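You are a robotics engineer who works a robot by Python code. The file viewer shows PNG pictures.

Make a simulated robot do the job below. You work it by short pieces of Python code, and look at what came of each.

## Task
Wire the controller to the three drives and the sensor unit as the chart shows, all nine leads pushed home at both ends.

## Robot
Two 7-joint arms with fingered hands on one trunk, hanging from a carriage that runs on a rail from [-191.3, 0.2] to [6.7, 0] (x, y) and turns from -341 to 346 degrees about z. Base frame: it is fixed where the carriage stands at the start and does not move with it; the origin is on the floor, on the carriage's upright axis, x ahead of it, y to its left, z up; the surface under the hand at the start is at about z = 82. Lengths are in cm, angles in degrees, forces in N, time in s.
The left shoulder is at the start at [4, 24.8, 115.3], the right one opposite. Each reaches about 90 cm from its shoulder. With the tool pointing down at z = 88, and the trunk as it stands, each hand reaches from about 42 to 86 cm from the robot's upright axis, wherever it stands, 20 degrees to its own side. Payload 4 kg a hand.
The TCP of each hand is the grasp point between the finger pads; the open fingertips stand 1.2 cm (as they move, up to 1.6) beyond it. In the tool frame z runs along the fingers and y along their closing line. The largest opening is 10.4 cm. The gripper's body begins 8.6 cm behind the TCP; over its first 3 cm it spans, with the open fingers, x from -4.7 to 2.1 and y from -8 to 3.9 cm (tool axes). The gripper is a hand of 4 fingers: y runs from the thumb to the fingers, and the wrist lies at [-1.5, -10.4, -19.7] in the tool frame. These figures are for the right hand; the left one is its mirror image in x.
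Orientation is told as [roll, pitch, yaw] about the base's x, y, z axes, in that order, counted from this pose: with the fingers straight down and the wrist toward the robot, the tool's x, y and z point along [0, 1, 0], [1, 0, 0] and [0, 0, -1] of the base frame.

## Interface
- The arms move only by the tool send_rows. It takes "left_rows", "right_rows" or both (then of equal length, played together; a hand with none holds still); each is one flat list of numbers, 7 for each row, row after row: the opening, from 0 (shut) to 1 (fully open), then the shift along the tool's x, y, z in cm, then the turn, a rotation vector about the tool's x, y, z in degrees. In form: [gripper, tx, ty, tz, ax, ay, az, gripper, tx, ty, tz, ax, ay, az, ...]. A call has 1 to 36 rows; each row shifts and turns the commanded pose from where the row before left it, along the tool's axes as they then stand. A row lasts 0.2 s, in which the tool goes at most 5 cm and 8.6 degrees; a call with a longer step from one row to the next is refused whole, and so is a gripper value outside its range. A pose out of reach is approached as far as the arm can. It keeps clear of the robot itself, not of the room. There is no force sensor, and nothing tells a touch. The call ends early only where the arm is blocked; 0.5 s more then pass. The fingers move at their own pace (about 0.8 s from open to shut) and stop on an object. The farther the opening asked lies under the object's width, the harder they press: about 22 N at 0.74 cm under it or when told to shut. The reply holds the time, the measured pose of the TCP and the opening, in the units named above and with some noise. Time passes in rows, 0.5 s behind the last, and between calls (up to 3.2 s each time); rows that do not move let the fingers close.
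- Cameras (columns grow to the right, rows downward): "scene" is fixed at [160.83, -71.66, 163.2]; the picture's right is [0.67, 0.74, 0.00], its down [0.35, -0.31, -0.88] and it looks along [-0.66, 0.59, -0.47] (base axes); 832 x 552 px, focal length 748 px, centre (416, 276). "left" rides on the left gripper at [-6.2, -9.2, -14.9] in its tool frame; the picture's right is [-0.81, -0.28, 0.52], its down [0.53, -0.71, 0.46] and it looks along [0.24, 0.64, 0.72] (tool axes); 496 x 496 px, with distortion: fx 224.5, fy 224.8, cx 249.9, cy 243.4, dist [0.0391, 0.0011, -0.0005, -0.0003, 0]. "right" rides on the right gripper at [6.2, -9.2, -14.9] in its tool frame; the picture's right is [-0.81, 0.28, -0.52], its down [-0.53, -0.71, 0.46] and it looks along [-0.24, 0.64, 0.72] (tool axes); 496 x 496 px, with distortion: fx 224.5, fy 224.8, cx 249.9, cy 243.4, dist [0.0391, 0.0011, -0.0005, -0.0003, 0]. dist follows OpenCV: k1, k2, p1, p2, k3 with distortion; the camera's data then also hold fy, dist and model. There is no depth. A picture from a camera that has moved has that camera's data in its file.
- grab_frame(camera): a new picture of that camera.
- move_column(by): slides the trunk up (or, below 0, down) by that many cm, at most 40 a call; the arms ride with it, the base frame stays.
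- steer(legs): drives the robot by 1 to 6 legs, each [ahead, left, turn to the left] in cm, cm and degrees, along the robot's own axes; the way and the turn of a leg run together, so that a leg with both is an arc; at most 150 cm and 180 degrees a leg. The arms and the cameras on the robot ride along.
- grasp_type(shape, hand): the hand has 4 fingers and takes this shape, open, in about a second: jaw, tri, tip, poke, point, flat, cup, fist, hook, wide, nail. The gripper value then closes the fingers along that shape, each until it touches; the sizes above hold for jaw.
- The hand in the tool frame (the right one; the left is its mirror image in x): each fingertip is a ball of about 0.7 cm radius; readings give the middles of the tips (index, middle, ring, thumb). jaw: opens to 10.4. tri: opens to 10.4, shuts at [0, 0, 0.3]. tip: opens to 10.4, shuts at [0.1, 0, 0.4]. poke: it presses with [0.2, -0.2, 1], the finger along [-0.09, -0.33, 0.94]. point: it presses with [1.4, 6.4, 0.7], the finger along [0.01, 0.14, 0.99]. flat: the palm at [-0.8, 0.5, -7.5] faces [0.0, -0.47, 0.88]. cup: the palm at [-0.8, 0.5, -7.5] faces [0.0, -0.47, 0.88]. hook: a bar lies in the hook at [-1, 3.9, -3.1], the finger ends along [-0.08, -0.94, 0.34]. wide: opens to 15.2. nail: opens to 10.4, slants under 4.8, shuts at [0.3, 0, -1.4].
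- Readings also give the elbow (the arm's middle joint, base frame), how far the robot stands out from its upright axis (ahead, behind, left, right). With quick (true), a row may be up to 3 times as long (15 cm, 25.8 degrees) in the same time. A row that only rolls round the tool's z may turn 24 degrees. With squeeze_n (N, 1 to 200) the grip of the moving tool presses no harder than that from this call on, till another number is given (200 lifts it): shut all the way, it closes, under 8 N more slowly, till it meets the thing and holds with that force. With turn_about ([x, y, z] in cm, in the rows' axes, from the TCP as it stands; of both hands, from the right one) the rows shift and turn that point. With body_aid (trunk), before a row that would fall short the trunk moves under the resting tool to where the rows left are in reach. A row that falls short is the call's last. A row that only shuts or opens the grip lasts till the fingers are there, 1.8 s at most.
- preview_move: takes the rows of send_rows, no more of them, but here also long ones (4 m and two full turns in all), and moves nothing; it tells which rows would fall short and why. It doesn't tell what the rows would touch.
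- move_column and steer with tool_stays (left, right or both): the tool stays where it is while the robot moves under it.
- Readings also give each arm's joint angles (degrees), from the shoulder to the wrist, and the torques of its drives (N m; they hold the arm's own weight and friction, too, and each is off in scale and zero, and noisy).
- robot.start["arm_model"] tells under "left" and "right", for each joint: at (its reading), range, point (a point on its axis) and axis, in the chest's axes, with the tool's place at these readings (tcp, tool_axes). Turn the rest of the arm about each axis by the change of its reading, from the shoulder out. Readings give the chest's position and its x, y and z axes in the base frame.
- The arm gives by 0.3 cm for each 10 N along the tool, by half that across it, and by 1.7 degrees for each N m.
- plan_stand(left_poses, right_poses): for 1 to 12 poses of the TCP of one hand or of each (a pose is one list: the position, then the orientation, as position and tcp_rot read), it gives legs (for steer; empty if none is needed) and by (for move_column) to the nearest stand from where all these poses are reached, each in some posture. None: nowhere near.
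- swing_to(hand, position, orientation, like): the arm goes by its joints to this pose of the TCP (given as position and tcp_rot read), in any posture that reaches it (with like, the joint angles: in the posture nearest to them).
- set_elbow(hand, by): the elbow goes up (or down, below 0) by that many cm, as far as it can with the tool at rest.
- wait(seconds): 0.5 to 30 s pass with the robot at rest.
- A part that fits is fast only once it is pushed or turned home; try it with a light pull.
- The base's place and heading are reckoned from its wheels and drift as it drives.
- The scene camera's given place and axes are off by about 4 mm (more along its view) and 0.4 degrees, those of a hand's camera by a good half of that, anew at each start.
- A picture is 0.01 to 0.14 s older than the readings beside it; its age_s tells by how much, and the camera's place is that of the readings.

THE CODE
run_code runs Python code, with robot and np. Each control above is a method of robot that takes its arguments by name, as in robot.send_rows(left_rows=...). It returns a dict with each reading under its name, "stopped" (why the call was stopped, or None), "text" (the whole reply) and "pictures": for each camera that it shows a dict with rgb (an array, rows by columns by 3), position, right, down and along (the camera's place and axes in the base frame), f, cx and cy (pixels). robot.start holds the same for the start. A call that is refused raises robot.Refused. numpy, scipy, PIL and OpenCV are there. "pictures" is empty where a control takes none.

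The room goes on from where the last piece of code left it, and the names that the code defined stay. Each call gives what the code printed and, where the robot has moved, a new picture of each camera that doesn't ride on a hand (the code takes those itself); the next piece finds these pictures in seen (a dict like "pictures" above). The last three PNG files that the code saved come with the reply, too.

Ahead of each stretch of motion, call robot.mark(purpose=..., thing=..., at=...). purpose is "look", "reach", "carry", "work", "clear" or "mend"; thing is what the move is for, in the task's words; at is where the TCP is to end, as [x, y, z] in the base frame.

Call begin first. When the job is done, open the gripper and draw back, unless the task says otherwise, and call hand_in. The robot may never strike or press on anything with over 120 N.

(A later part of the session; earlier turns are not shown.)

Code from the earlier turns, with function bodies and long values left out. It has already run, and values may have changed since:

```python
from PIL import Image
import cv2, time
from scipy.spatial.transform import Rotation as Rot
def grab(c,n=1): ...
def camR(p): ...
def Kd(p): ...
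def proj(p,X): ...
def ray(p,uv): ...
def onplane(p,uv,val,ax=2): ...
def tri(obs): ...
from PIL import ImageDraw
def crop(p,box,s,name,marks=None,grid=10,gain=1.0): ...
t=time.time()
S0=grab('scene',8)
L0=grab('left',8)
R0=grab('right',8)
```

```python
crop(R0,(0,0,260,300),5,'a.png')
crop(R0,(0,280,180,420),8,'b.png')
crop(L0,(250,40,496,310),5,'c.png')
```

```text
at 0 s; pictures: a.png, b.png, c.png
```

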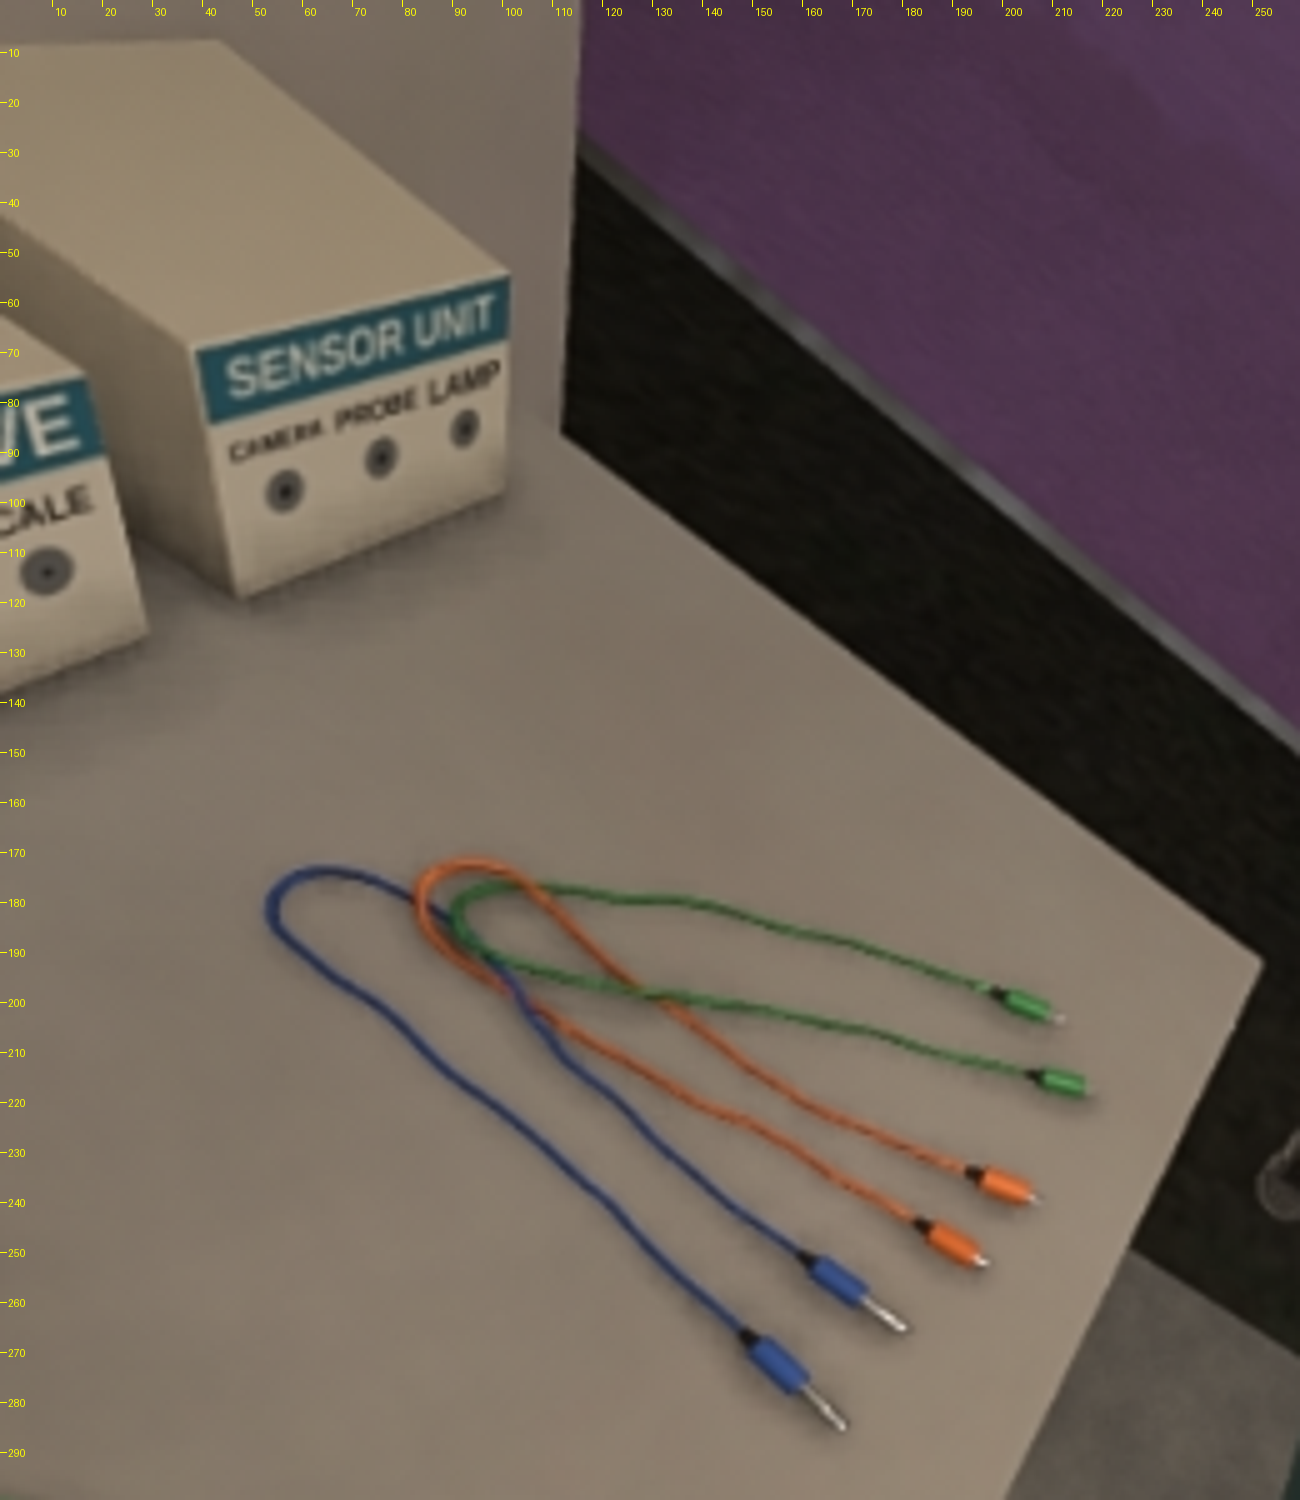

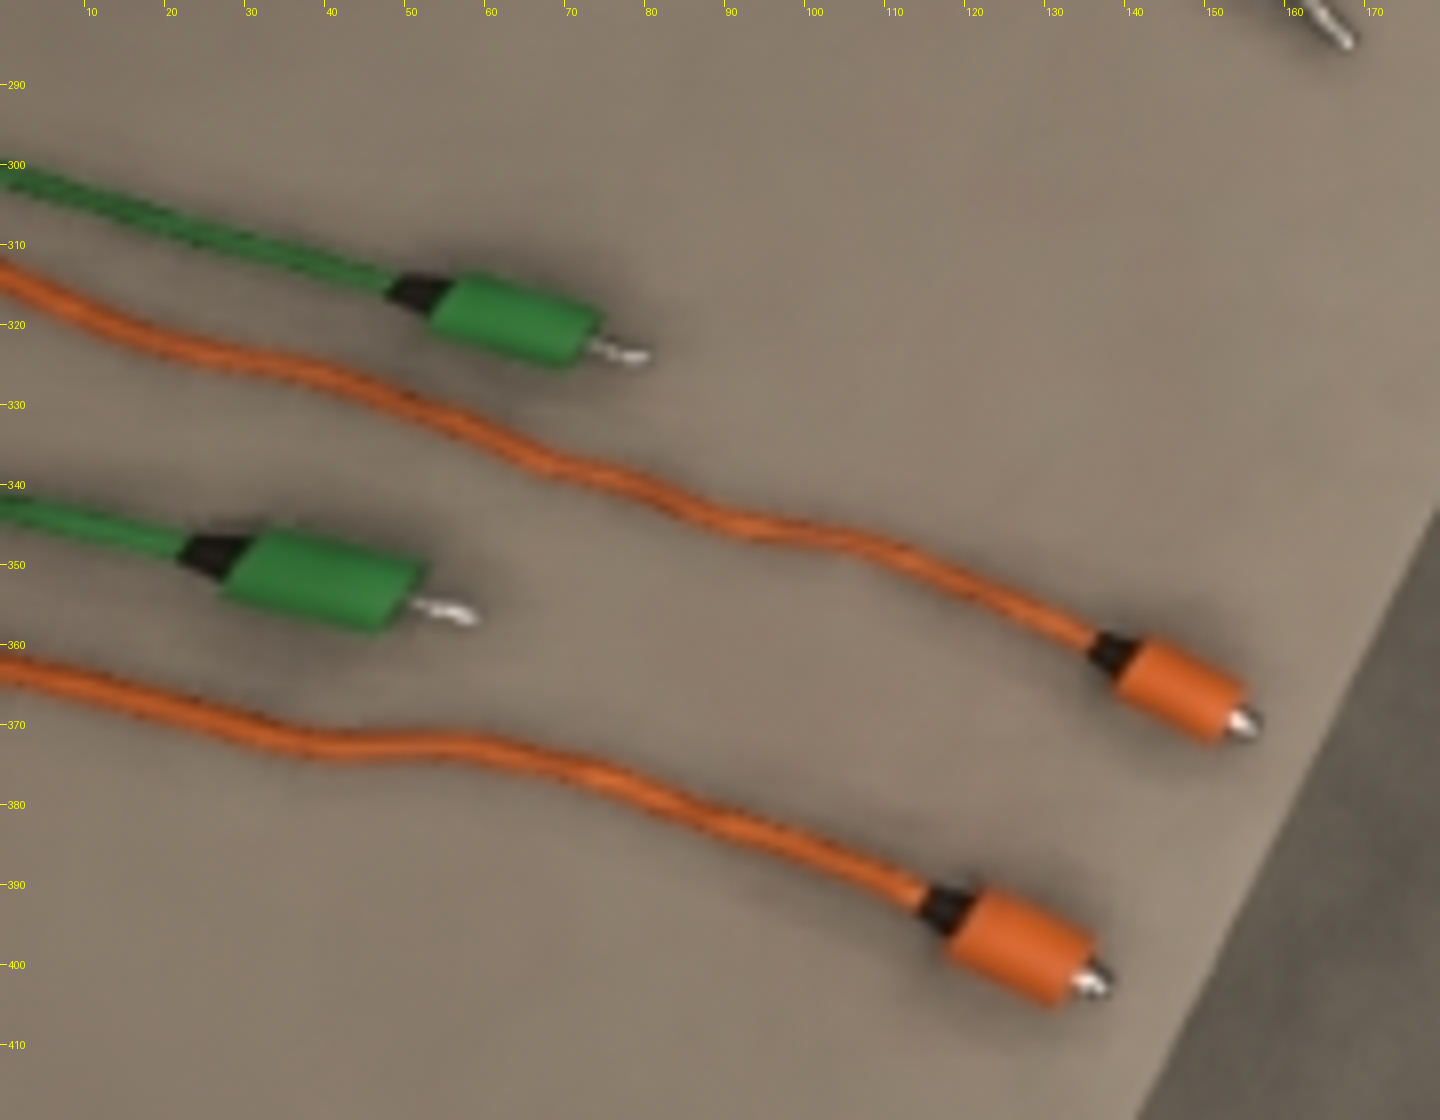

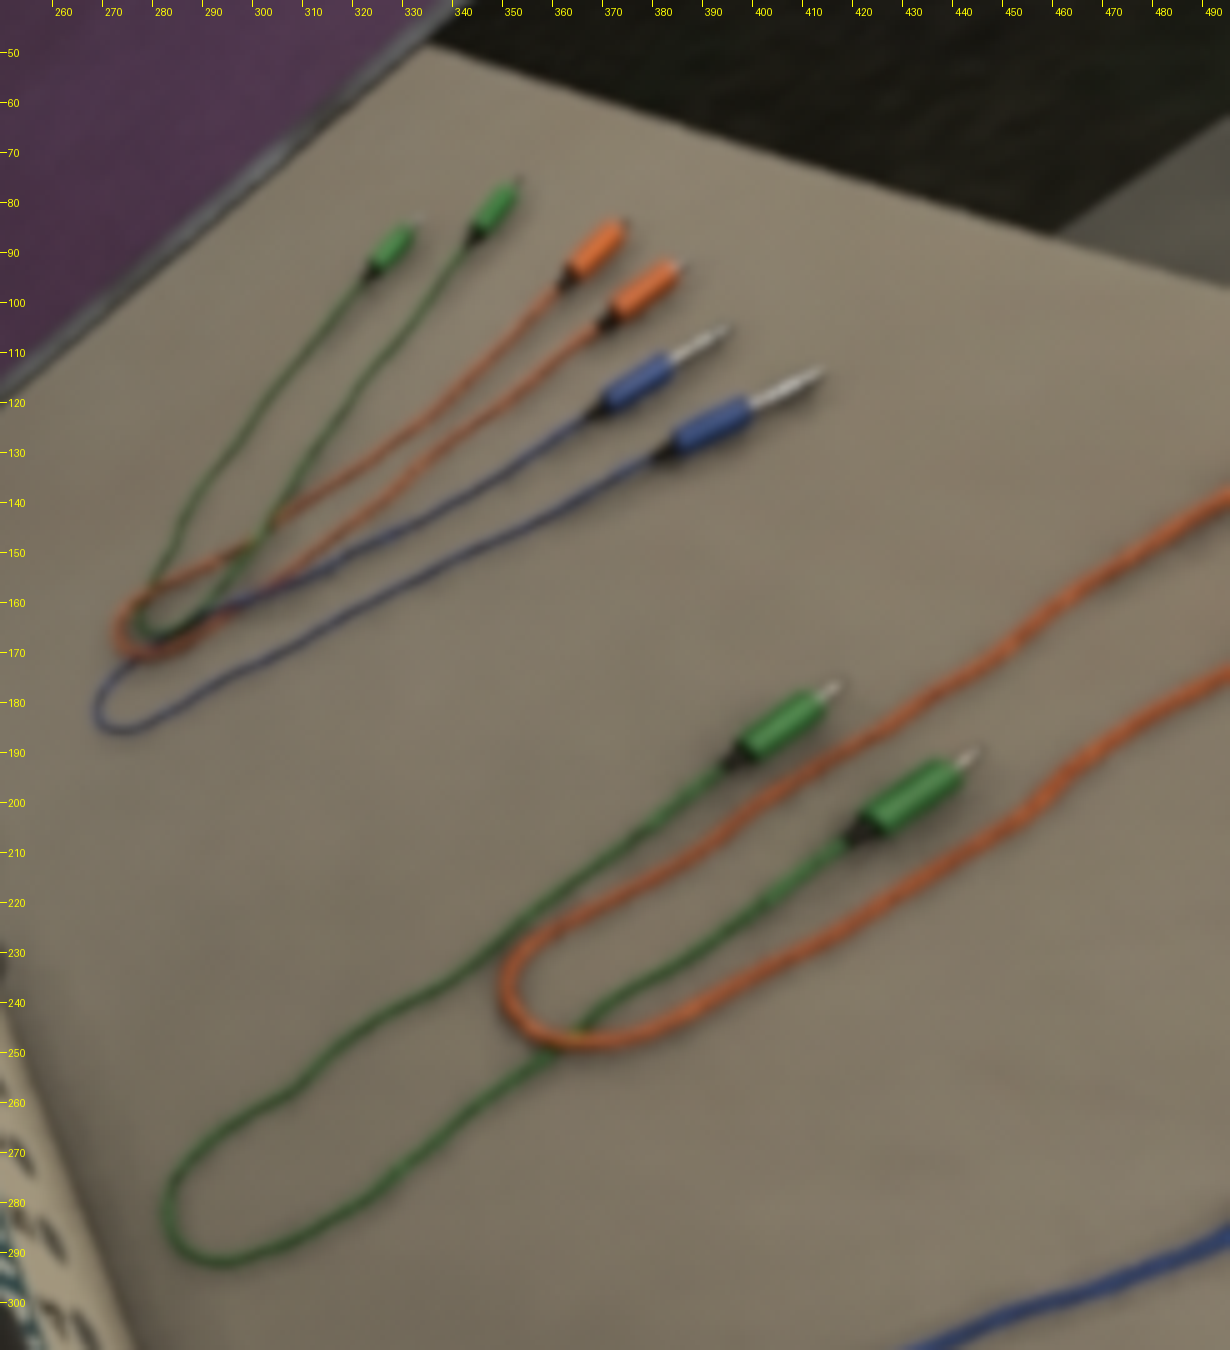

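```python
def Z(x0,y0,s): return lambda X,Y:(x0+X/s-0.5,y0+Y/s-0.5)
sA=Z(155,225,7); sB=Z(255,275,7); sC=Z(360,345,7)
rA=Z(0,0,5); rB=Z(0,280,8); lC=Z(250,40,5)
sb=Z(310,150,6); sc=Z(540,240,6)
pts={
'G2a':[(S0,sB(692,428)),(R0,rB(326,580)),(L0,lC(912,796))],
'G2b':[(S0,sB(827,495)),(R0,rB(515,321)),(L0,lC(784,724))],
'O2a':[(S0,sB(186,620)),(R0,rB(1022,946))],
'O2b':[(S0,sB(289,711)),(R0,rB(1180,690))],
'B3a':[(S0,sC(237,379)),(R0,rA(779,1364)),(L0,lC(713,425))],
'B3b':[(S0,sC(378,479)),(R0,rA(838,1281)),(L0,lC(638,381))],
'O3a':[(S0,sC(413,657)),(R0,rA(953,1243)),(L0,lC(645,290))],
'O3b':[(S0,sC(541,781)),(R0,rA(1005,1186)),(L0,lC(597,248))],
'G3a':[(S0,sC(849,989)),(R0,rA(1064,1083)),(L0,lC(495,207))],
'G3b':[(S0,sC(1121,985)),(R0,rA(1027,1005)),(L0,lC(393,246))],
'cam':[(S0,sc(688,655)),(R0,rA(285,491))],
'probe':[(S0,sc(865,735)),(R0,rA(381,457))],
'lamp':[(S0,sc(1051,821)),(R0,rA(465,428))],
'Zs':[(S0,sc(369,508)),(R0,rA(46,572))],
'sensBL':[(S0,sc(575,738)),(R0,rA(240,599))],
'sensBR':[(S0,sc(1138,1005)),(R0,rA(505,492))],
'sensTL':[(S0,sc(627,405)),(R0,rA(193,348))],
'sensTR':[(S0,sc(1215,655)),(R0,rA(511,272))],
'corner':[(L0,lC(428,43)),(R0,rA(1264,963))],
}
for k,o in pts.items():
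    X,e=tri(o); print(k,X,e)
print('table', onplane(S0,[(115,257.5),(821,383),(477,551),(665,551)],82))
for k,uv in {'Xbl':sb(82,375),'Xbr':sb(265,460),'Ybl':sb(329,492),'Ybr':sb(540,592),'Cbl':sb(612,628),'Cbr':sb(1388,998),'Zbl':sc(112,514),'Zbr':sc(450,676),'Sbl':sc(575,738),'Sbr':sc(1138,1005),'Sback':sc(1355,825)}.items():
    print(k,onplane(S0,uv,82))
```

```text
G2a [57.95  4.12 82.63] [array([-0.01, -0.36]), array([0.84, 1.66]), array([-2.24,  0.21])]
G2b [63.29  4.74 82.69] [array([-0.12, -0.46]), array([1.08, 1.31]), array([-1.95,  0.4 ])]
O2a [ 56.41 -11.82  82.46] [array([ 0.66, -0.  ]), array([0.3 , 0.66])]
O2b [ 61.81 -12.15  82.48] [array([ 0.53, -0.03]), array([0.23, 0.45])]
B3a [79.12 -3.44 82.75] [array([-0.16, -0.51]), array([0.81, 0.66]), array([-1.26,  0.7 ])]
B3b [84.49 -3.49 82.8 ] [array([-0.18, -0.66]), array([0.95, 0.36]), array([-0.92,  0.94])]
O3a [89.94 -7.33 82.79] [array([-0.43, -0.59]), array([0.83, 0.34]), array([-1.09,  1.  ])]
O3b [95.09 -8.11 82.88] [array([-0.54, -0.64]), array([0.85, 0.1 ]), array([-0.86,  1.15])]
G3a [104.36  -7.85  82.94] [array([-0.85, -0.35]), array([ 0.6 , -0.23]), array([-0.49,  0.95])]
G3b [108.19  -3.36  82.92] [array([-0.55, -0.42]), array([ 0.63, -0.07]), array([-0.4 ,  0.83])]
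cam [104.37  38.26  87.13] [array([ 0.14, -0.17]), array([0.1 , 0.21])]
probe [110.33  38.27  87.18] [array([ 0.06, -0.07]), array([0.03, 0.08])]
lamp [116.28  38.26  87.19] [array([-0.03,  0.03]), array([-0.01, -0.03])]
Zs [92.62 38.27 87.08] [array([ 0.21, -0.25]), array([0.22, 0.36])]
sensBL [101.08  38.29  82.38] [array([ 0.16, -0.17]), array([0.11, 0.21])]
sensBR [119.75  38.45  82.34] [array([-0.52,  0.61]), array([-0.22, -0.56])]
sensTL [100.97  38.31  94.49] [array([ 0.07, -0.1 ]), array([0.07, 0.14])]
sensTR [119.67  38.24  94.59] [array([-0.02,  0.03]), array([-0.01, -0.04])]
corner [126.59 -16.06  82.62] [array([0.16, 0.04]), array([-0.01, -0.15])]
table [[ -9.8  -16.77  82.  ]
 [127.31  58.29  82.  ]
 [112.14 -16.53  82.  ]
 [129.39   2.62  82.  ]]
Xbl [[ 1.03 37.65 82.  ]]
Xbr [[14.33 38.01 82.  ]]
Ybl [[18.92 37.98 82.  ]]
Ybr [[32.7  38.24 82.  ]]
Cbl [[37.25 38.2  82.  ]]
Cbr [[77.59 38.84 82.  ]]
Zbl [[82.41 38.58 82.  ]]
Zbr [[96.08 38.77 82.  ]]
Sbl [[100.81  38.74  82.  ]]
Sbr [[119.56  39.14  82.  ]]
Sback [[119.62  52.55  82.  ]]
at 0 s; pictures: none, as the robot has not moved
```

```python
sock_px={'Xm':sb(123,298),'Xs':sb(210,335),'Ym':sb(380,416),'Ys':sb(478,461),
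'1':sb(664,546),'2':sb(737,580),'3':sb(813,615),'4':sb(891,651),'5':sb(972,688),'6':sb(1055,727),'7':sb(1141,767),'8':sb(1231,808),'9':sb(1324,850),
'Zm':sc(211,434),'Zs':sc(369,508),'cam':sc(688,655),'probe':sc(865,735),'lamp':sc(1051,821)}
for k,uv in sock_px.items(): print(k,onplane(S0,uv,38.27,1)[0], onplane(S0,uv,87.1,2)[0])
def ortho(p,xr,yr,z,s=10,name=None,step=10):
    xs=np.arange(xr[0],xr[1],1/s); ys=np.arange(yr[1],yr[0],-1/s)
    X,Y=np.meshgrid(xs,ys); Pw=np.c_[X.ravel(),Y.ravel(),np.full(X.size,z)]
    Xc=(Pw-p['position'])@camR(p); K,d=Kd(p)
    n=Xc[:,:2]/np.maximum(Xc[:,2:],1e-3); r2=(n**2).sum(1); f=1+d[0]*r2+d[1]*r2**2
    u=(n[:,0]*f+2*d[2]*n[:,0]*n[:,1]+d[3]*(r2+2*n[:,0]**2))*K[0,0]+K[0,2]
    v=(n[:,1]*f+d[2]*(r2+2*n[:,1]**2)+2*d[3]*n[:,0]*n[:,1])*K[1,1]+K[1,2]
    u=np.clip(u,-50,2000);v=np.clip(v,-50,2000)
    im=cv2.remap(p['rgb'],u.reshape(X.shape).astype(np.float32),v.reshape(X.shape).astype(np.float32),cv2.INTER_CUBIC)
    im=Image.fromarray(im); dr=ImageDraw.Draw(im)
    for x in np.arange(np.ceil(xr[0]/step)*step,xr[1],step):
        dr.text(((x-xr[0])*s+2,2),'%g'%x,fill='yellow')
        for y in np.arange(np.ceil(yr[0]/step)*step,yr[1],step):
            a,b=(x-xr[0])*s,(yr[1]-y)*s; dr.line([a-3,b,a+3,b],fill='yellow'); dr.line([a,b-3,a,b+3],fill='yellow')
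    for y in np.arange(np.ceil(yr[0]/step)*step,yr[1],step): dr.text((2,(yr[1]-y)*s+2),'%g'%y,fill='yellow')
    if name: im.save(name)
    return im
ortho(S0,(-15,130),(-20,45),82.6,12,'a.png')
plug_px={ # back of body, front of body, tip
'O1a':[sA(210,370),sA(124,381),sA(95,384)],'O1b':[sA(266,408),sA(180,426),sA(146,432)],
'B1a':[sA(622,357),sA(545,388),sA(474,419)],'B1b':[sA(637,407),sA(560,444),sA(495,477)],
'G1a':[sA(793,481),sA(718,521),sA(692,538)],'G1b':[sA(926,485),sA(860,527),sA(840,545)],
'B2a':[sA(696,639),sA(607,675),sA(516,708)],'B2b':[sA(798,707),sA(712,744),sA(622,779)],
'O2a':[sB(236,601),sB(142,638),sB(106,648)],'O2b':[sB(340,691),sB(244,730),sB(210,741)],
'G2a':[sB(733,407),sB(657,448),sB(626,468)],'G2b':[sB(868,474),sB(790,518),sB(765,534)],
'B3a':[sC(292,362),sC(186,396),sC(77,427)],'B3b':[sC(430,457),sC(331,501),sC(227,543)],
'O3a':[sC(463,626),sC(368,686),sC(335,696)],'O3b':[sC(583,741),sC(507,815),sC(484,836)],
'G3a':[sC(873,940),sC(829,1032),sC(806,1074)],'G3b':[sC(1152,939),sC(1094,1025),sC(1064,1065)]}
PL={}
for k,v in plug_px.items():
    a=onplane(S0,v,82.9); d=a[1]-a[0]; PL[k]=((a[0]+a[1])/2,np.degrees(np.arctan2(d[1],d[0])))
    print(k,(a[0]+a[1])/2,'dir %.0f'%PL[k][1],'len %.2f pin %.2f'%(np.linalg.norm(d),np.linalg.norm(a[2]-a[1])))
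```

```text
Xm [ 3.78 38.27 86.48] [ 5.06 37.38 87.1 ]
Xs [10.31 38.27 86.67] [11.16 37.65 87.1 ]
Ym [22.29 38.27 86.61] [23.17 37.57 87.1 ]
Ys [28.78 38.27 86.66] [29.54 37.64 87.1 ]
1 [40.33 38.27 86.76] [40.86 37.78 87.1 ]
2 [44.61 38.27 86.77] [45.11 37.8  87.1 ]
3 [48.92 38.27 86.8 ] [49.37 37.84 87.1 ]
4 [53.21 38.27 86.82] [53.6  37.87 87.1 ]
5 [57.52 38.27 86.86] [57.84 37.93 87.1 ]
6 [61.79 38.27 86.86] [62.1  37.92 87.1 ]
7 [66.06 38.27 86.87] [66.35 37.94 87.1 ]
8 [70.38 38.27 86.91] [70.6 38.  87.1]
9 [74.69 38.27 86.97] [74.83 38.09 87.1 ]
Zm [86.25 38.27 87.01] [86.34 38.13 87.1 ]
Zs [92.58 38.27 87.  ] [92.67 38.13 87.1 ]
cam [104.34  38.27  87.08] [104.36  38.24  87.1 ]
probe [110.33  38.27  87.17] [110.28  38.37  87.1 ]
lamp [116.27  38.27  87.19] [116.22  38.4   87.1 ]
O1a [ 12.21 -10.91  82.9 ] dir -116 len 2.71 pin 0.91
O1b [ 16.06 -10.88  82.9 ] dir -106 len 2.73 pin 1.06
B1a [21.13 -0.68 82.9 ] dir -86 len 2.99 pin 2.79
B1b [24.66 -2.18 82.9 ] dir -80 len 3.16 pin 2.68
G1a [32.3  -1.08 82.9 ] dir -78 len 3.17 pin 1.22
G1b [35.45  1.94 82.9 ] dir -74 len 3.13 pin 1.20
B2a [38.4  -8.42 82.9 ] dir -89 len 3.04 pin 2.93
B2b [43.78 -8.19 82.9 ] dir -88 len 2.94 pin 2.90
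O2a [ 56.94 -12.16  82.9 ] dir -94 len 2.85 pin 1.00
O2b [ 62.3  -12.46  82.9 ] dir -94 len 2.86 pin 0.95
G2a [58.43  3.88 82.9 ] dir -85 len 2.96 pin 1.31
G2b [63.76  4.47 82.9 ] dir -85 len 3.05 pin 1.03
B3a [79.44 -3.59 82.9 ] dir -104 len 2.97 pin 2.93
B3b [84.78 -3.62 82.9 ] dir -97 len 2.95 pin 2.94
O3a [90.21 -7.38 82.9 ] dir -88 len 3.07 pin 0.83
O3b [95.26 -8.02 82.9 ] dir -78 len 3.04 pin 0.86
G3a [104.43  -7.66  82.9 ] dir -65 len 3.00 pin 1.35
G3b [108.26  -3.23  82.9 ] dir -73 len 3.03 pin 1.40
at 0 s; pictures: a.png
```

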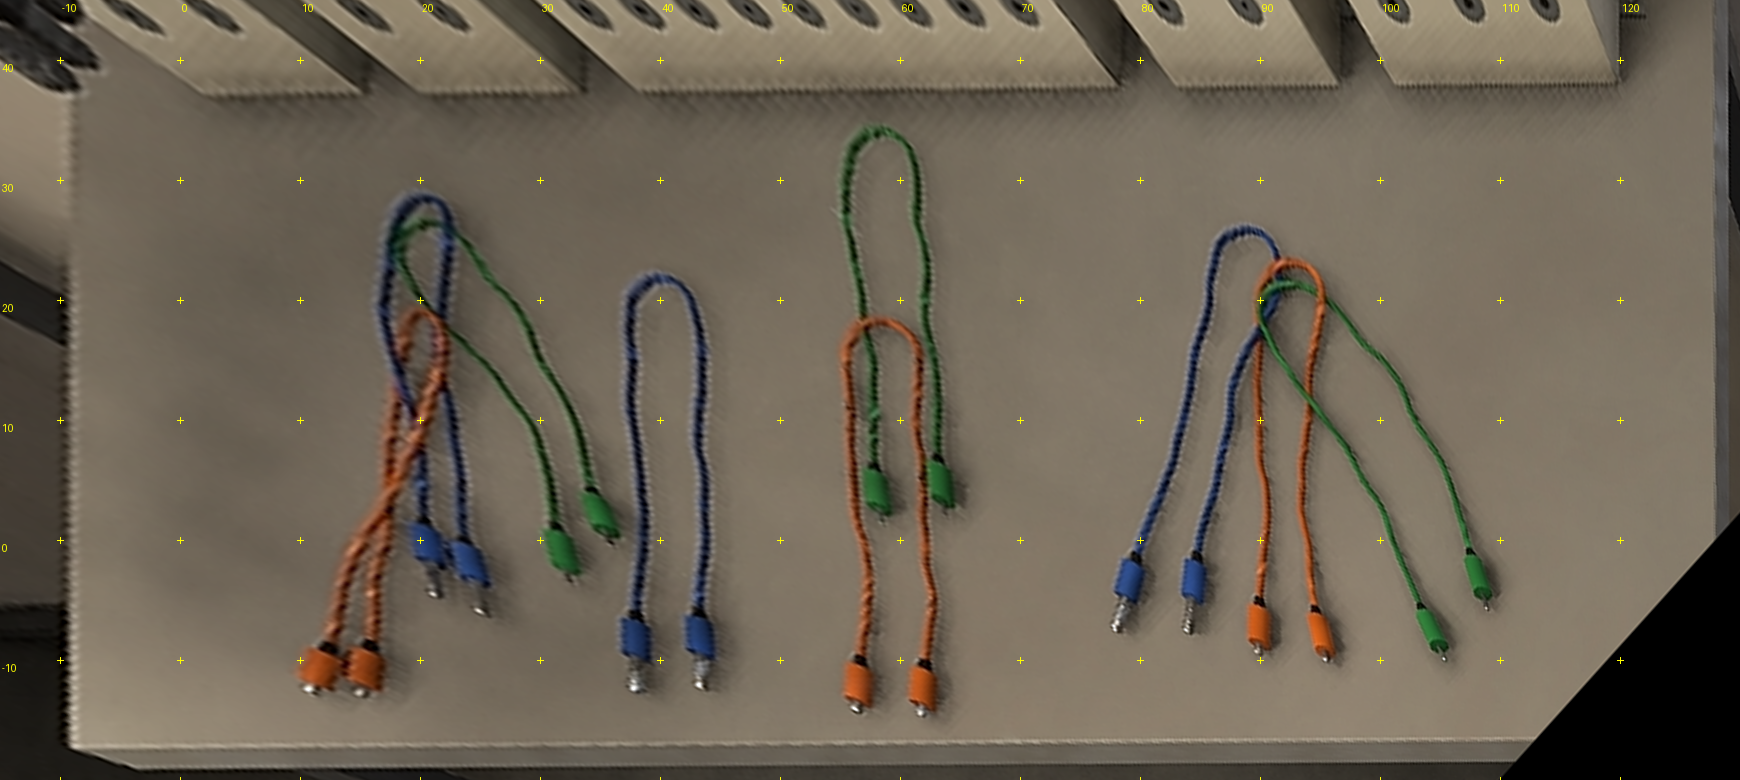

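```python
crop(S0,(0,0,300,270),5,'a.png',gain=1.8,grid=20)
crop(S0,(215,10,455,210),7,'b.png',gain=1.8,grid=20)
AM=robot.start['arm_model']
def fk(hand,q,full=False):
    m=AM[hand]; R=np.eye(3); t=np.zeros(3); pts=[]; axs=[]
    for i in range(7):
        a=np.array(m['axis'][i]); a=a/np.linalg.norm(a); p=np.array(m['point'][i])
        pts.append(R@p+t); axs.append(R@a)
        Ri=Rot.from_rotvec(a*np.radians(q[i]-m['at'][i])).as_matrix()
        t=t+R@(p-Ri@p); R=R@Ri
    P=R@np.array(m['tcp'])+t; A=R@np.array(m['tool_axes']).T
    return (P,A,np.array(pts),np.array(axs)) if full else (P,A)
for h in ['left','right']:
    for e in [2,5,10,15,20,30]:
        P,A,pts,axs=fk(h,[0,0,0,e,0,0,0],True)
        print(h,e,np.linalg.norm(pts[5]-pts[1]),np.linalg.norm(P-pts[5]),pts[3],pts[5],P)
    print(A)
R00=np.array([[0,1,0],[1,0,0],[0,0,-1.]]).T
def R_of(rpy): return Rot.from_euler('xyz',rpy,degrees=True).as_matrix()@R00
def rpy_of(R): return Rot.from_matrix(R@R00.T).as_euler('xyz',degrees=True)
for x in [75,92,104,110,113,116.3]:
    for rpy in [[0,-60,17],[0,-50,17]]:
        try:
            r=robot.plan_stand(right_poses=[[x,35.5,87.1]+rpy]); print(x,rpy,r['text'])
        except Exception as e: print(x,e)
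```

```text
left 2 67.70231733618255 22.363397926294944 [  7.07  24.83 -32.45] [  5.23  24.82 -67.69] [  2.46  23.33 -89.83]
left 5 67.8091911035562 22.36339792629494 [  7.07  24.83 -32.45] [  7.07  24.82 -67.74] [  5.47  23.33 -90.  ]
left 10 67.88418236467417 22.363397926294947 [  7.07  24.83 -32.45] [ 10.15  24.82 -67.61] [ 10.49  23.33 -89.92]
left 15 67.83015609185078 22.363397926294937 [  7.07  24.83 -32.45] [ 13.2   24.82 -67.2 ] [ 15.49  23.33 -89.4 ]
left 20 67.64721561530698 22.363397926294944 [  7.07  24.83 -32.45] [ 16.21  24.82 -66.54] [ 20.42  23.33 -88.45]
left 30 66.89623760065702 22.36339792629495 [  7.07  24.83 -32.45] [ 21.99  24.82 -64.43] [ 29.94  23.33 -85.28]
[[-0.    0.99 -0.12]
 [ 1.    0.   -0.  ]
 [-0.   -0.12 -0.99]]
right 2 67.69501485017058 22.36852100906307 [  7.08 -24.82 -32.45] [  5.24 -24.84 -67.68] [  2.47 -23.34 -89.83]
right 5 67.80198025485197 22.36852100906307 [  7.08 -24.82 -32.45] [  7.09 -24.84 -67.73] [  5.48 -23.34 -89.99]
right 10 67.87713479511117 22.368521009063056 [  7.08 -24.82 -32.45] [ 10.16 -24.84 -67.6 ] [ 10.5  -23.34 -89.91]
right 15 67.82328471761231 22.368521009063063 [  7.08 -24.82 -32.45] [ 13.22 -24.84 -67.19] [ 15.5  -23.34 -89.4 ]
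right 20 67.64053301444298 22.368521009063073 [  7.08 -24.82 -32.45] [ 16.22 -24.84 -66.53] [ 20.43 -23.34 -88.45]
right 30 66.88996879448236 22.36852100906305 [  7.08 -24.82 -32.45] [ 22.   -24.84 -64.42] [ 29.95 -23.34 -85.28]
[[ 0.    0.99 -0.12]
 [ 1.   -0.    0.  ]
 [ 0.   -0.12 -0.99]]
75 [0, -60, 17] legs: [[0.0, 0.0, 60.0]]
by: -10.0
75 [0, -50, 17] legs: [[0.0, 0.0, 60.0]]
by: 0.0
92 [0, -60, 17] legs: [[6.37, -0.01, 0.0], [0.0, 0.0, 90.0]]
by: 0.0
92 [0, -50, 17] legs: [[0.0, 0.0, 90.0]]
by: -10.0
104 [0, -60, 17] legs: [[6.37, -0.01, 0.0], [0.0, 0.0, 90.0]]
by: -10.0
104 [0, -50, 17] legs: [[6.37, -0.01, 0.0], [0.0, 0.0, 90.0]]
by: -10.0
110 [0, -60, 17] legs: None
by: None
110 [0, -50, 17] legs: [[6.37, -0.01, 0.0], [0.0, 0.0, 90.0]]
by: -10.0
113 [0, -60, 17] legs: None
by: None
113 [0, -50, 17] legs: None
by: None
116.3 [0, -60, 17] legs: None
by: None
116.3 [0, -50, 17] legs: None
by: None
at 0 s; pictures: scene, a.png, b.png
```

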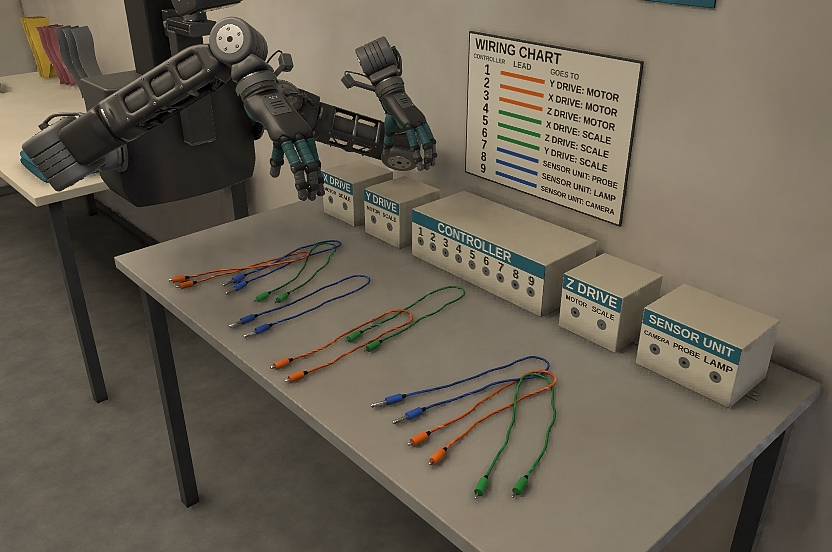

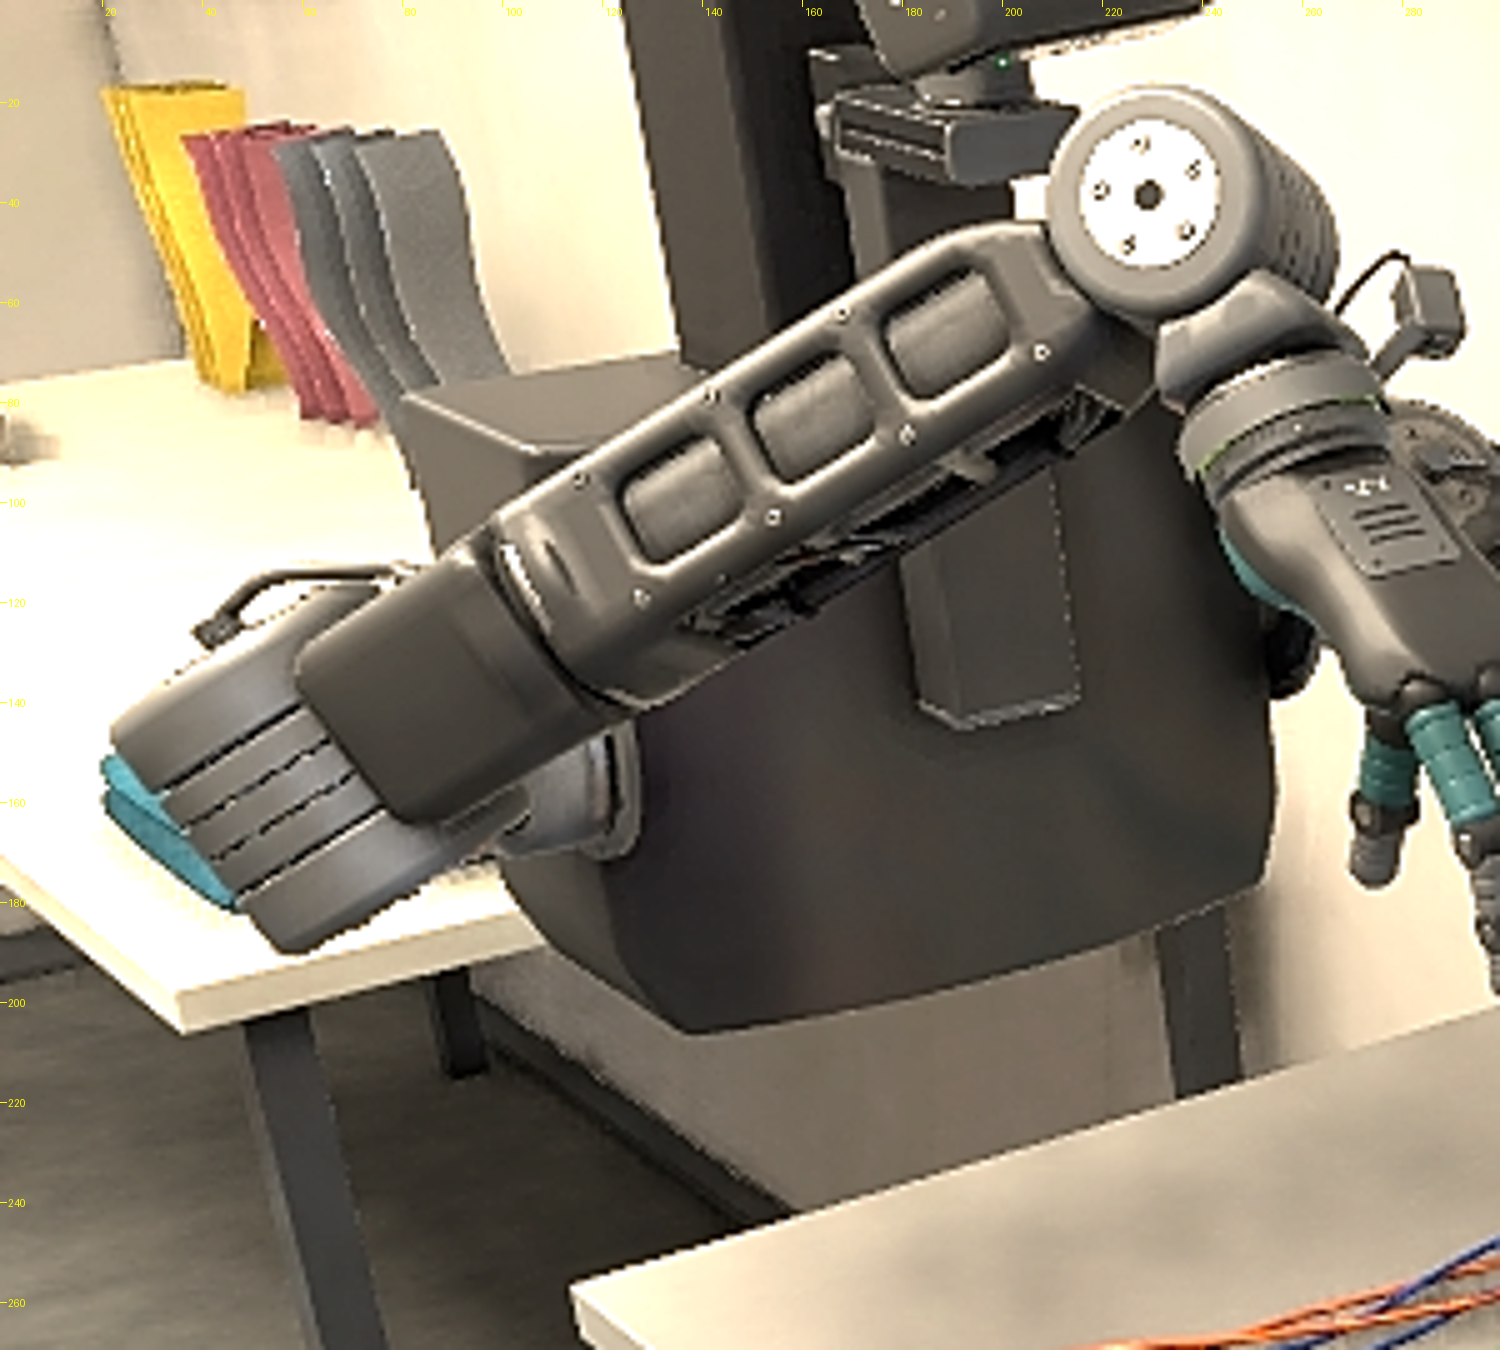

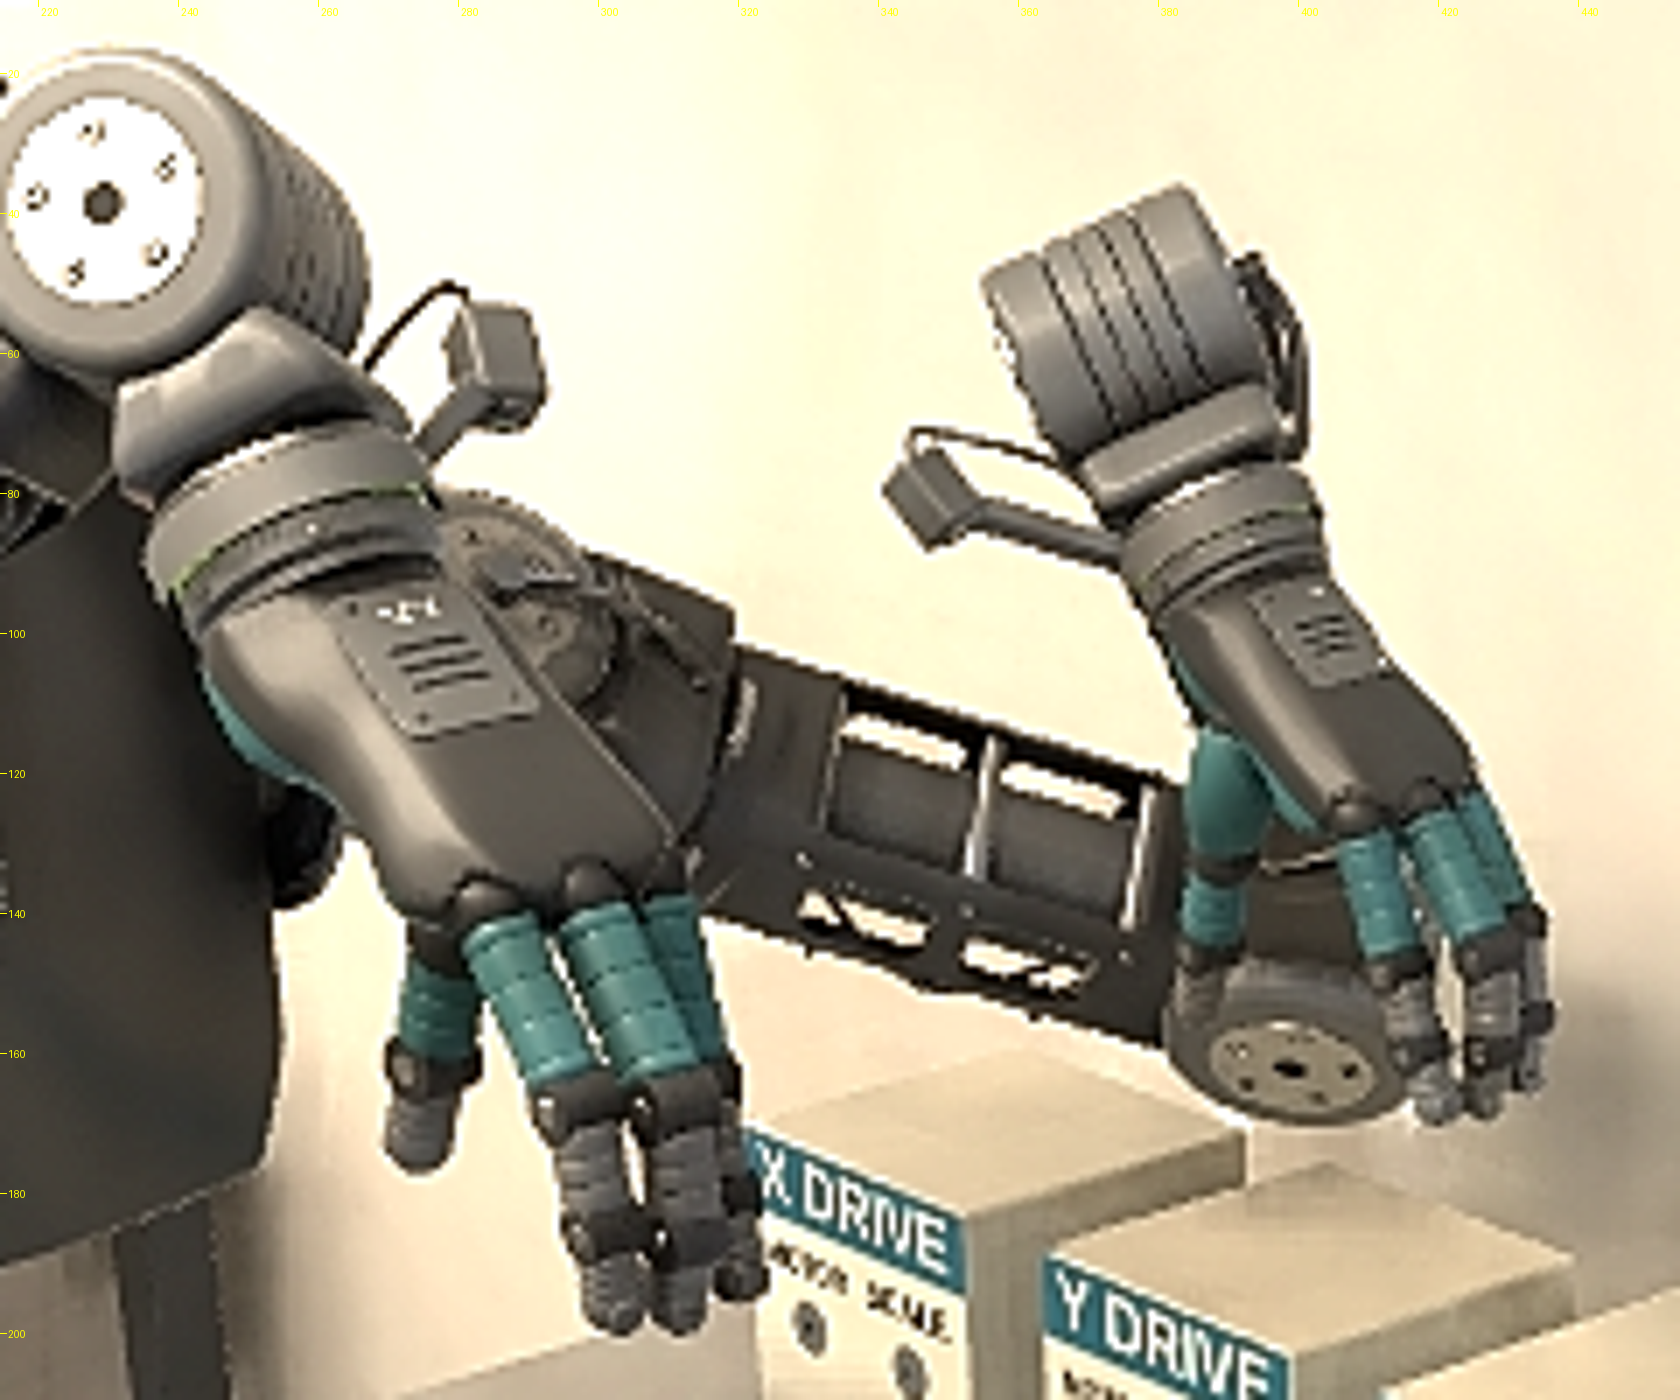

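```python
z5=Z(0,0,5)
for zz in [96,98,100,102,104,106]:
    print(zz,onplane(S0,[z5(690,1034),z5(1000,975),z5(1255,890),z5(545,945)],zz).ravel())
def pose_for(hand,P,a,w_dir,phi_side=1):
    # tool frame with wrist->TCP direction along w_dir and plug axis a in the tool x-z plane
    w=np.array([1.5 if hand=='right' else -1.5,10.4,19.7]); w/=np.linalg.norm(w)
    w_dir=np.array(w_dir,float); w_dir/=np.linalg.norm(w_dir); c=np.dot(a,w_dir)
    sx=(1 if hand=='right' else -1)*phi_side
    ph=np.radians(np.linspace(-30,80,2201)); at=np.c_[sx*np.cos(ph),0*ph,np.sin(ph)]
    i=np.argmin(abs(at@w-c)); R=Rot.align_vectors([a,w_dir],[at[i],w])[0].as_matrix()
    return R,np.degrees(ph[i])
for x in [110.3,112,113,114,115,116.3]:
  for dz in [12,18]:
    P=np.array([x,35,87.1]); d=P-np.array([6.7,0,0]); d[2]=0; d/=np.linalg.norm(d)
    sh=np.array([6.7,0,87.1+dz])+25.15*d
    R,ph=pose_for('right',P,np.array([0,1.,0]),P-sh)
    r=robot.plan_stand(right_poses=[list(P)+list(rpy_of(R))]); print(x,dz,'%.1f %.1f'%(ph,np.linalg.norm(P-sh)),rpy_of(R),r['text'].replace('\n',' '))
```

```text
96 [ -3.25 -11.43  96.    -0.35   2.9   96.    -2.36  18.26  96.   -19.08 -11.9   96.  ]
98 [  1.64 -13.22  98.     4.44   0.68  98.     2.5   15.58  98.   -13.72 -13.67  98.  ]
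100 [  6.52 -15.02 100.     9.24  -1.54 100.     7.36  12.9  100.    -8.37 -15.45 100.  ]
102 [ 11.4  -16.81 102.    14.04  -3.76 102.    12.21  10.23 102.    -3.01 -17.23 102.  ]
104 [ 16.29 -18.6  104.    18.83  -5.98 104.    17.07   7.55 104.     2.34 -19.01 104.  ]
106 [ 21.17 -20.39 106.    23.63  -8.19 106.    21.93   4.88 106.     7.7  -20.79 106.  ]
110.3 12 16.7 85.1 [ 16.65 -52.03  -0.01] legs: None by: None
110.3 18 16.4 86.1 [ 16.35 -47.92   0.  ] legs: None by: None
112 12 16.3 86.6 [ 16.3  -52.26   0.01] legs: None by: None
112 18 16.1 87.7 [ 16.05 -48.22   0.  ] legs: None by: None
113 12 16.2 87.6 [ 16.15 -52.38  -0.  ] legs: None by: None
113 18 15.9 88.6 [ 15.9  -48.38  -0.  ] legs: None by: None
114 12 16.0 88.5 [ 15.95 -52.51   0.  ] legs: None by: None
114 18 15.7 89.5 [ 15.7  -48.55   0.01] legs: None by: None
115 12 15.8 89.5 [ 15.8  -52.62  -0.  ] legs: None by: None
115 18 15.6 90.5 [ 15.55 -48.71   0.  ] legs: None by: None
116.3 12 15.6 90.7 [ 15.55 -52.78   0.01] legs: None by: None
116.3 18 15.4 91.7 [ 15.35 -48.92  -0.  ] legs: None by: None
at 0 s; pictures: scene
```

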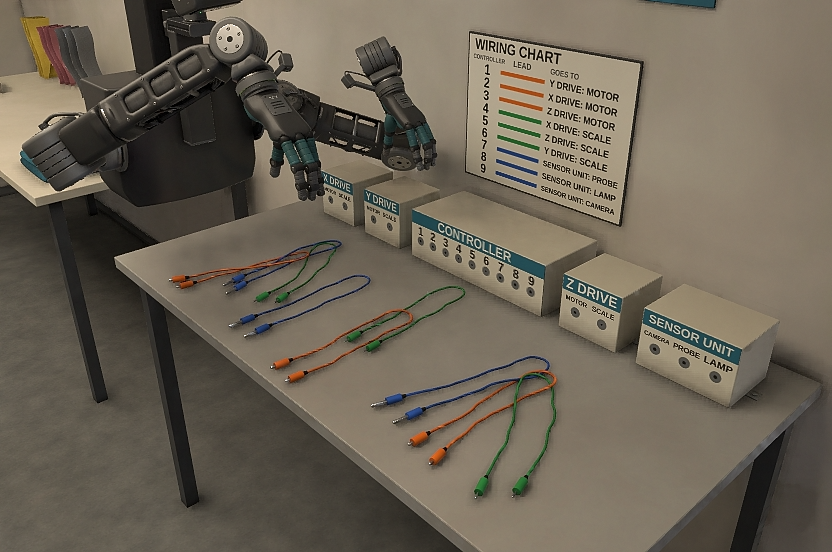

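```python
st=robot.start
def rows_between(P0,R0,P1,R1,g,n=1):
    rows=[];P=np.array(P0,float);R=R0
    rv=Rot.from_matrix(R0.T@R1).as_rotvec()
    for i in range(1,n+1):
        Pi=P0+(np.array(P1)-P0)*i/n; Ri=R0@Rot.from_rotvec(rv*i/n).as_matrix()
        rows+= [g]+list(R.T@(Pi-P))+list(np.degrees(Rot.from_matrix(R.T@Ri).as_rotvec()))
        P,R=Pi,Ri
    return [float(v) for v in rows]
P0=np.array(st['right_position']);Rr=R_of(st['right_tcp_rot'])
sh=np.array([4,-24.83,115.24])+np.array([-0.02,0.09,0])
for dist in [86,88,89,89.6,90,90.3,91]:
    d=np.array([1,-0.2,-0.13]); d/=np.linalg.norm(d)
    a=np.cross([0,0,1],d);a/=np.linalg.norm(a); a=a*0.95+0.31*d; a/=np.linalg.norm(a)
    R,ph=pose_for('right',sh+d*dist,a,d)
    r=robot.preview_move(right_rows=rows_between(P0,Rr,sh+d*80,R,1)+rows_between(sh+d*80,R,sh+d*dist,R,1,5))
    print(dist,r['text'])
print(r.keys())
```

```text
86 right hand would fall short: row 1, 2, 3, 4, 5, 6 (row 1: joint 5 at its end (1 is at the shoulder); short by 7.9 cm and 12.0 degrees; another posture of the arm reaches the last pose; with body_aid the robot looks for a place from which the rows are in reach)
right fingertips at the last pose, as now bent (base frame): [[91.3, -42.4, 109.0], [90.9, -44.1, 108.8], [90.1, -45.6, 108.8], [84.8, -39.9, 99.6]]
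88 right hand would fall short: row 1, 2, 3, 4, 5, 6 (row 1: joint 5 at its end (1 is at the shoulder); short by 7.9 cm and 12.0 degrees; another posture of the arm reaches the last pose; with body_aid the robot looks for a place from which the rows are in reach)
right fingertips at the last pose, as now bent (base frame): [[93.2, -42.8, 108.8], [92.9, -44.4, 108.6], [92.1, -46.0, 108.6], [86.8, -40.3, 99.3]]
89 right hand would fall short: row 1, 2, 3, 4, 5, 6 (row 1: joint 5 at its end (1 is at the shoulder); short by 7.9 cm and 12.0 degrees; another posture of the arm reaches the last pose; with body_aid the robot looks for a place from which the rows are in reach)
right fingertips at the last pose, as now bent (base frame): [[94.2, -43.0, 108.6], [93.9, -44.7, 108.4], [93.1, -46.2, 108.5], [87.7, -40.5, 99.2]]
89.6 right hand would fall short: row 1, 2, 3, 4, 5, 6 (row 1: joint 5 at its end (1 is at the shoulder); short by 7.9 cm and 12.0 degrees; another posture of the arm reaches the last pose; with body_aid the robot looks for a place from which the rows are in reach)
right fingertips at the last pose, as now bent (base frame): [[94.7, -43.1, 108.6], [94.4, -44.8, 108.4], [93.6, -46.3, 108.4], [88.3, -40.6, 99.1]]
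90 right hand would fall short: row 1, 2, 3, 4, 5, 6 (row 1: joint 5 at its end (1 is at the shoulder); short by 7.9 cm and 12.0 degrees; another posture of the arm reaches the last pose; with body_aid the robot looks for a place from which the rows are in reach)
right fingertips at the last pose, as now bent (base frame): [[95.1, -43.2, 108.5], [94.8, -44.9, 108.3], [94.0, -46.4, 108.3], [88.7, -40.7, 99.1]]
90.3 right hand would fall short: row 1, 2, 3, 4, 5, 6 (row 1: joint 5 at its end (1 is at the shoulder); short by 7.9 cm and 12.0 degrees; the last pose is in reach with the trunk moved by -5.0 cm; with body_aid the robot looks for a place from which the rows are in reach)
right fingertips at the last pose, as now bent (base frame): [[95.5, -43.2, 108.5], [95.1, -44.9, 108.3], [94.3, -46.5, 108.3], [89.0, -40.7, 99.0]]
91 right hand would fall short: row 1, 2, 3, 4, 5, 6 (row 1: joint 5 at its end (1 is at the shoulder); short by 7.9 cm and 12.0 degrees; no clear posture reaches the last pose from here; with body_aid the robot looks for a place from which the rows are in reach)
right fingertips at the last pose, as now bent (base frame): [[96.1, -43.4, 108.4], [95.8, -45.0, 108.2], [95.0, -46.6, 108.2], [89.6, -40.9, 98.9]]
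dict_keys(['stopped', 'text', 'right hand would fall short', 'right fingertips at the last pose, as now bent (base frame)', 'pictures'])
at 0 s; pictures: scene
```

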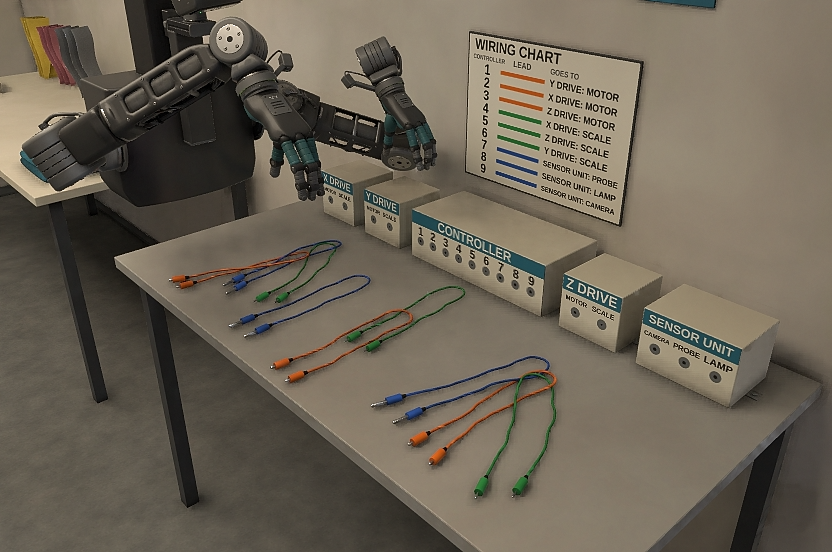

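```python
LOG=[]
def keep(r):
    global last
    last={k:v for k,v in r.items() if k not in('pictures',)}; LOG.append(last); return r
robot.mark(purpose='reach',thing='blue lead',at=[38.4,-7.9,83.2])
r=keep(robot.grasp_type(shape='tip',hand='right'))
print(r['text'])
S1=grab('scene',4); R1=grab('right',4)
crop(S1,(215,60,375,220),7,'a.png',gain=1.6,grid=20)
crop(R1,(150,150,400,420),4,'b.png',gain=1.6,grid=20)
print(onplane(S0,[z5(178,990),z5(0,855),z5(470,925)],82), onplane(S0,[z5(178,990)],75))
```

```text
time: 0.9
left_position: [43.92, 30.34, 110.6]
left_tcp_rot: [0.0, 0.1, 0.0]
left_gripper_width: 10.38
left_shape: jaw
left_fingertips: [[-0.63, 5.85, 0.31], [1.14, 5.95, 0.42], [2.79, 5.96, -0.02], [0.0, -5.93, 0.2]]
left_joint angles: [44.9, 52.9, -6.9, 130.8, 62.1, -115.0, 39.5]
left_joint torques: [11.8, 6.07, 5.13, -0.06, -0.5, 0.43, 0.09]
left_elbow: [20.08, 50.65, 103.27]
right_position: [64.67, -10.96, 121.5]
right_tcp_rot: [0.0, 0.0, 0.0]
right_gripper_width: 10.32
right_shape: tip
right_fingertips: [[0.14, 5.85, 0.31], [-0.89, -0.28, -4.35], [-2.5, -0.79, -5.01], [-0.02, -5.93, 0.22]]
right_joint angles: [104.3, 23.5, -69.1, 72.9, -113.2, 94.2, -135.3]
right_joint torques: [17.58, -0.64, 6.68, -0.71, -0.38, -0.59, 0.04]
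right_elbow: [33.79, -35.33, 124.03]
trunk travel left (down, up): [-27.5, 48.8]
robot x, y, heading: [-0.13, 0.09, 0.1]
stands out: [71.5, 9.4, 58.8, 43.2]
chest position: [-0.02, 0.09, 115.24]
chest axes: [[1.0, 0.0, 0.0], [0.0, 1.0, 0.0], [0.0, 0.0, 1.0]]
[[-63.73 -18.14  82.  ]
 [-95.22 -18.86  82.  ]
 [-62.88  -1.49  82.  ]] [[-83.09 -13.53  75.  ]]
at 1 s; pictures: scene, a.png, b.png
```

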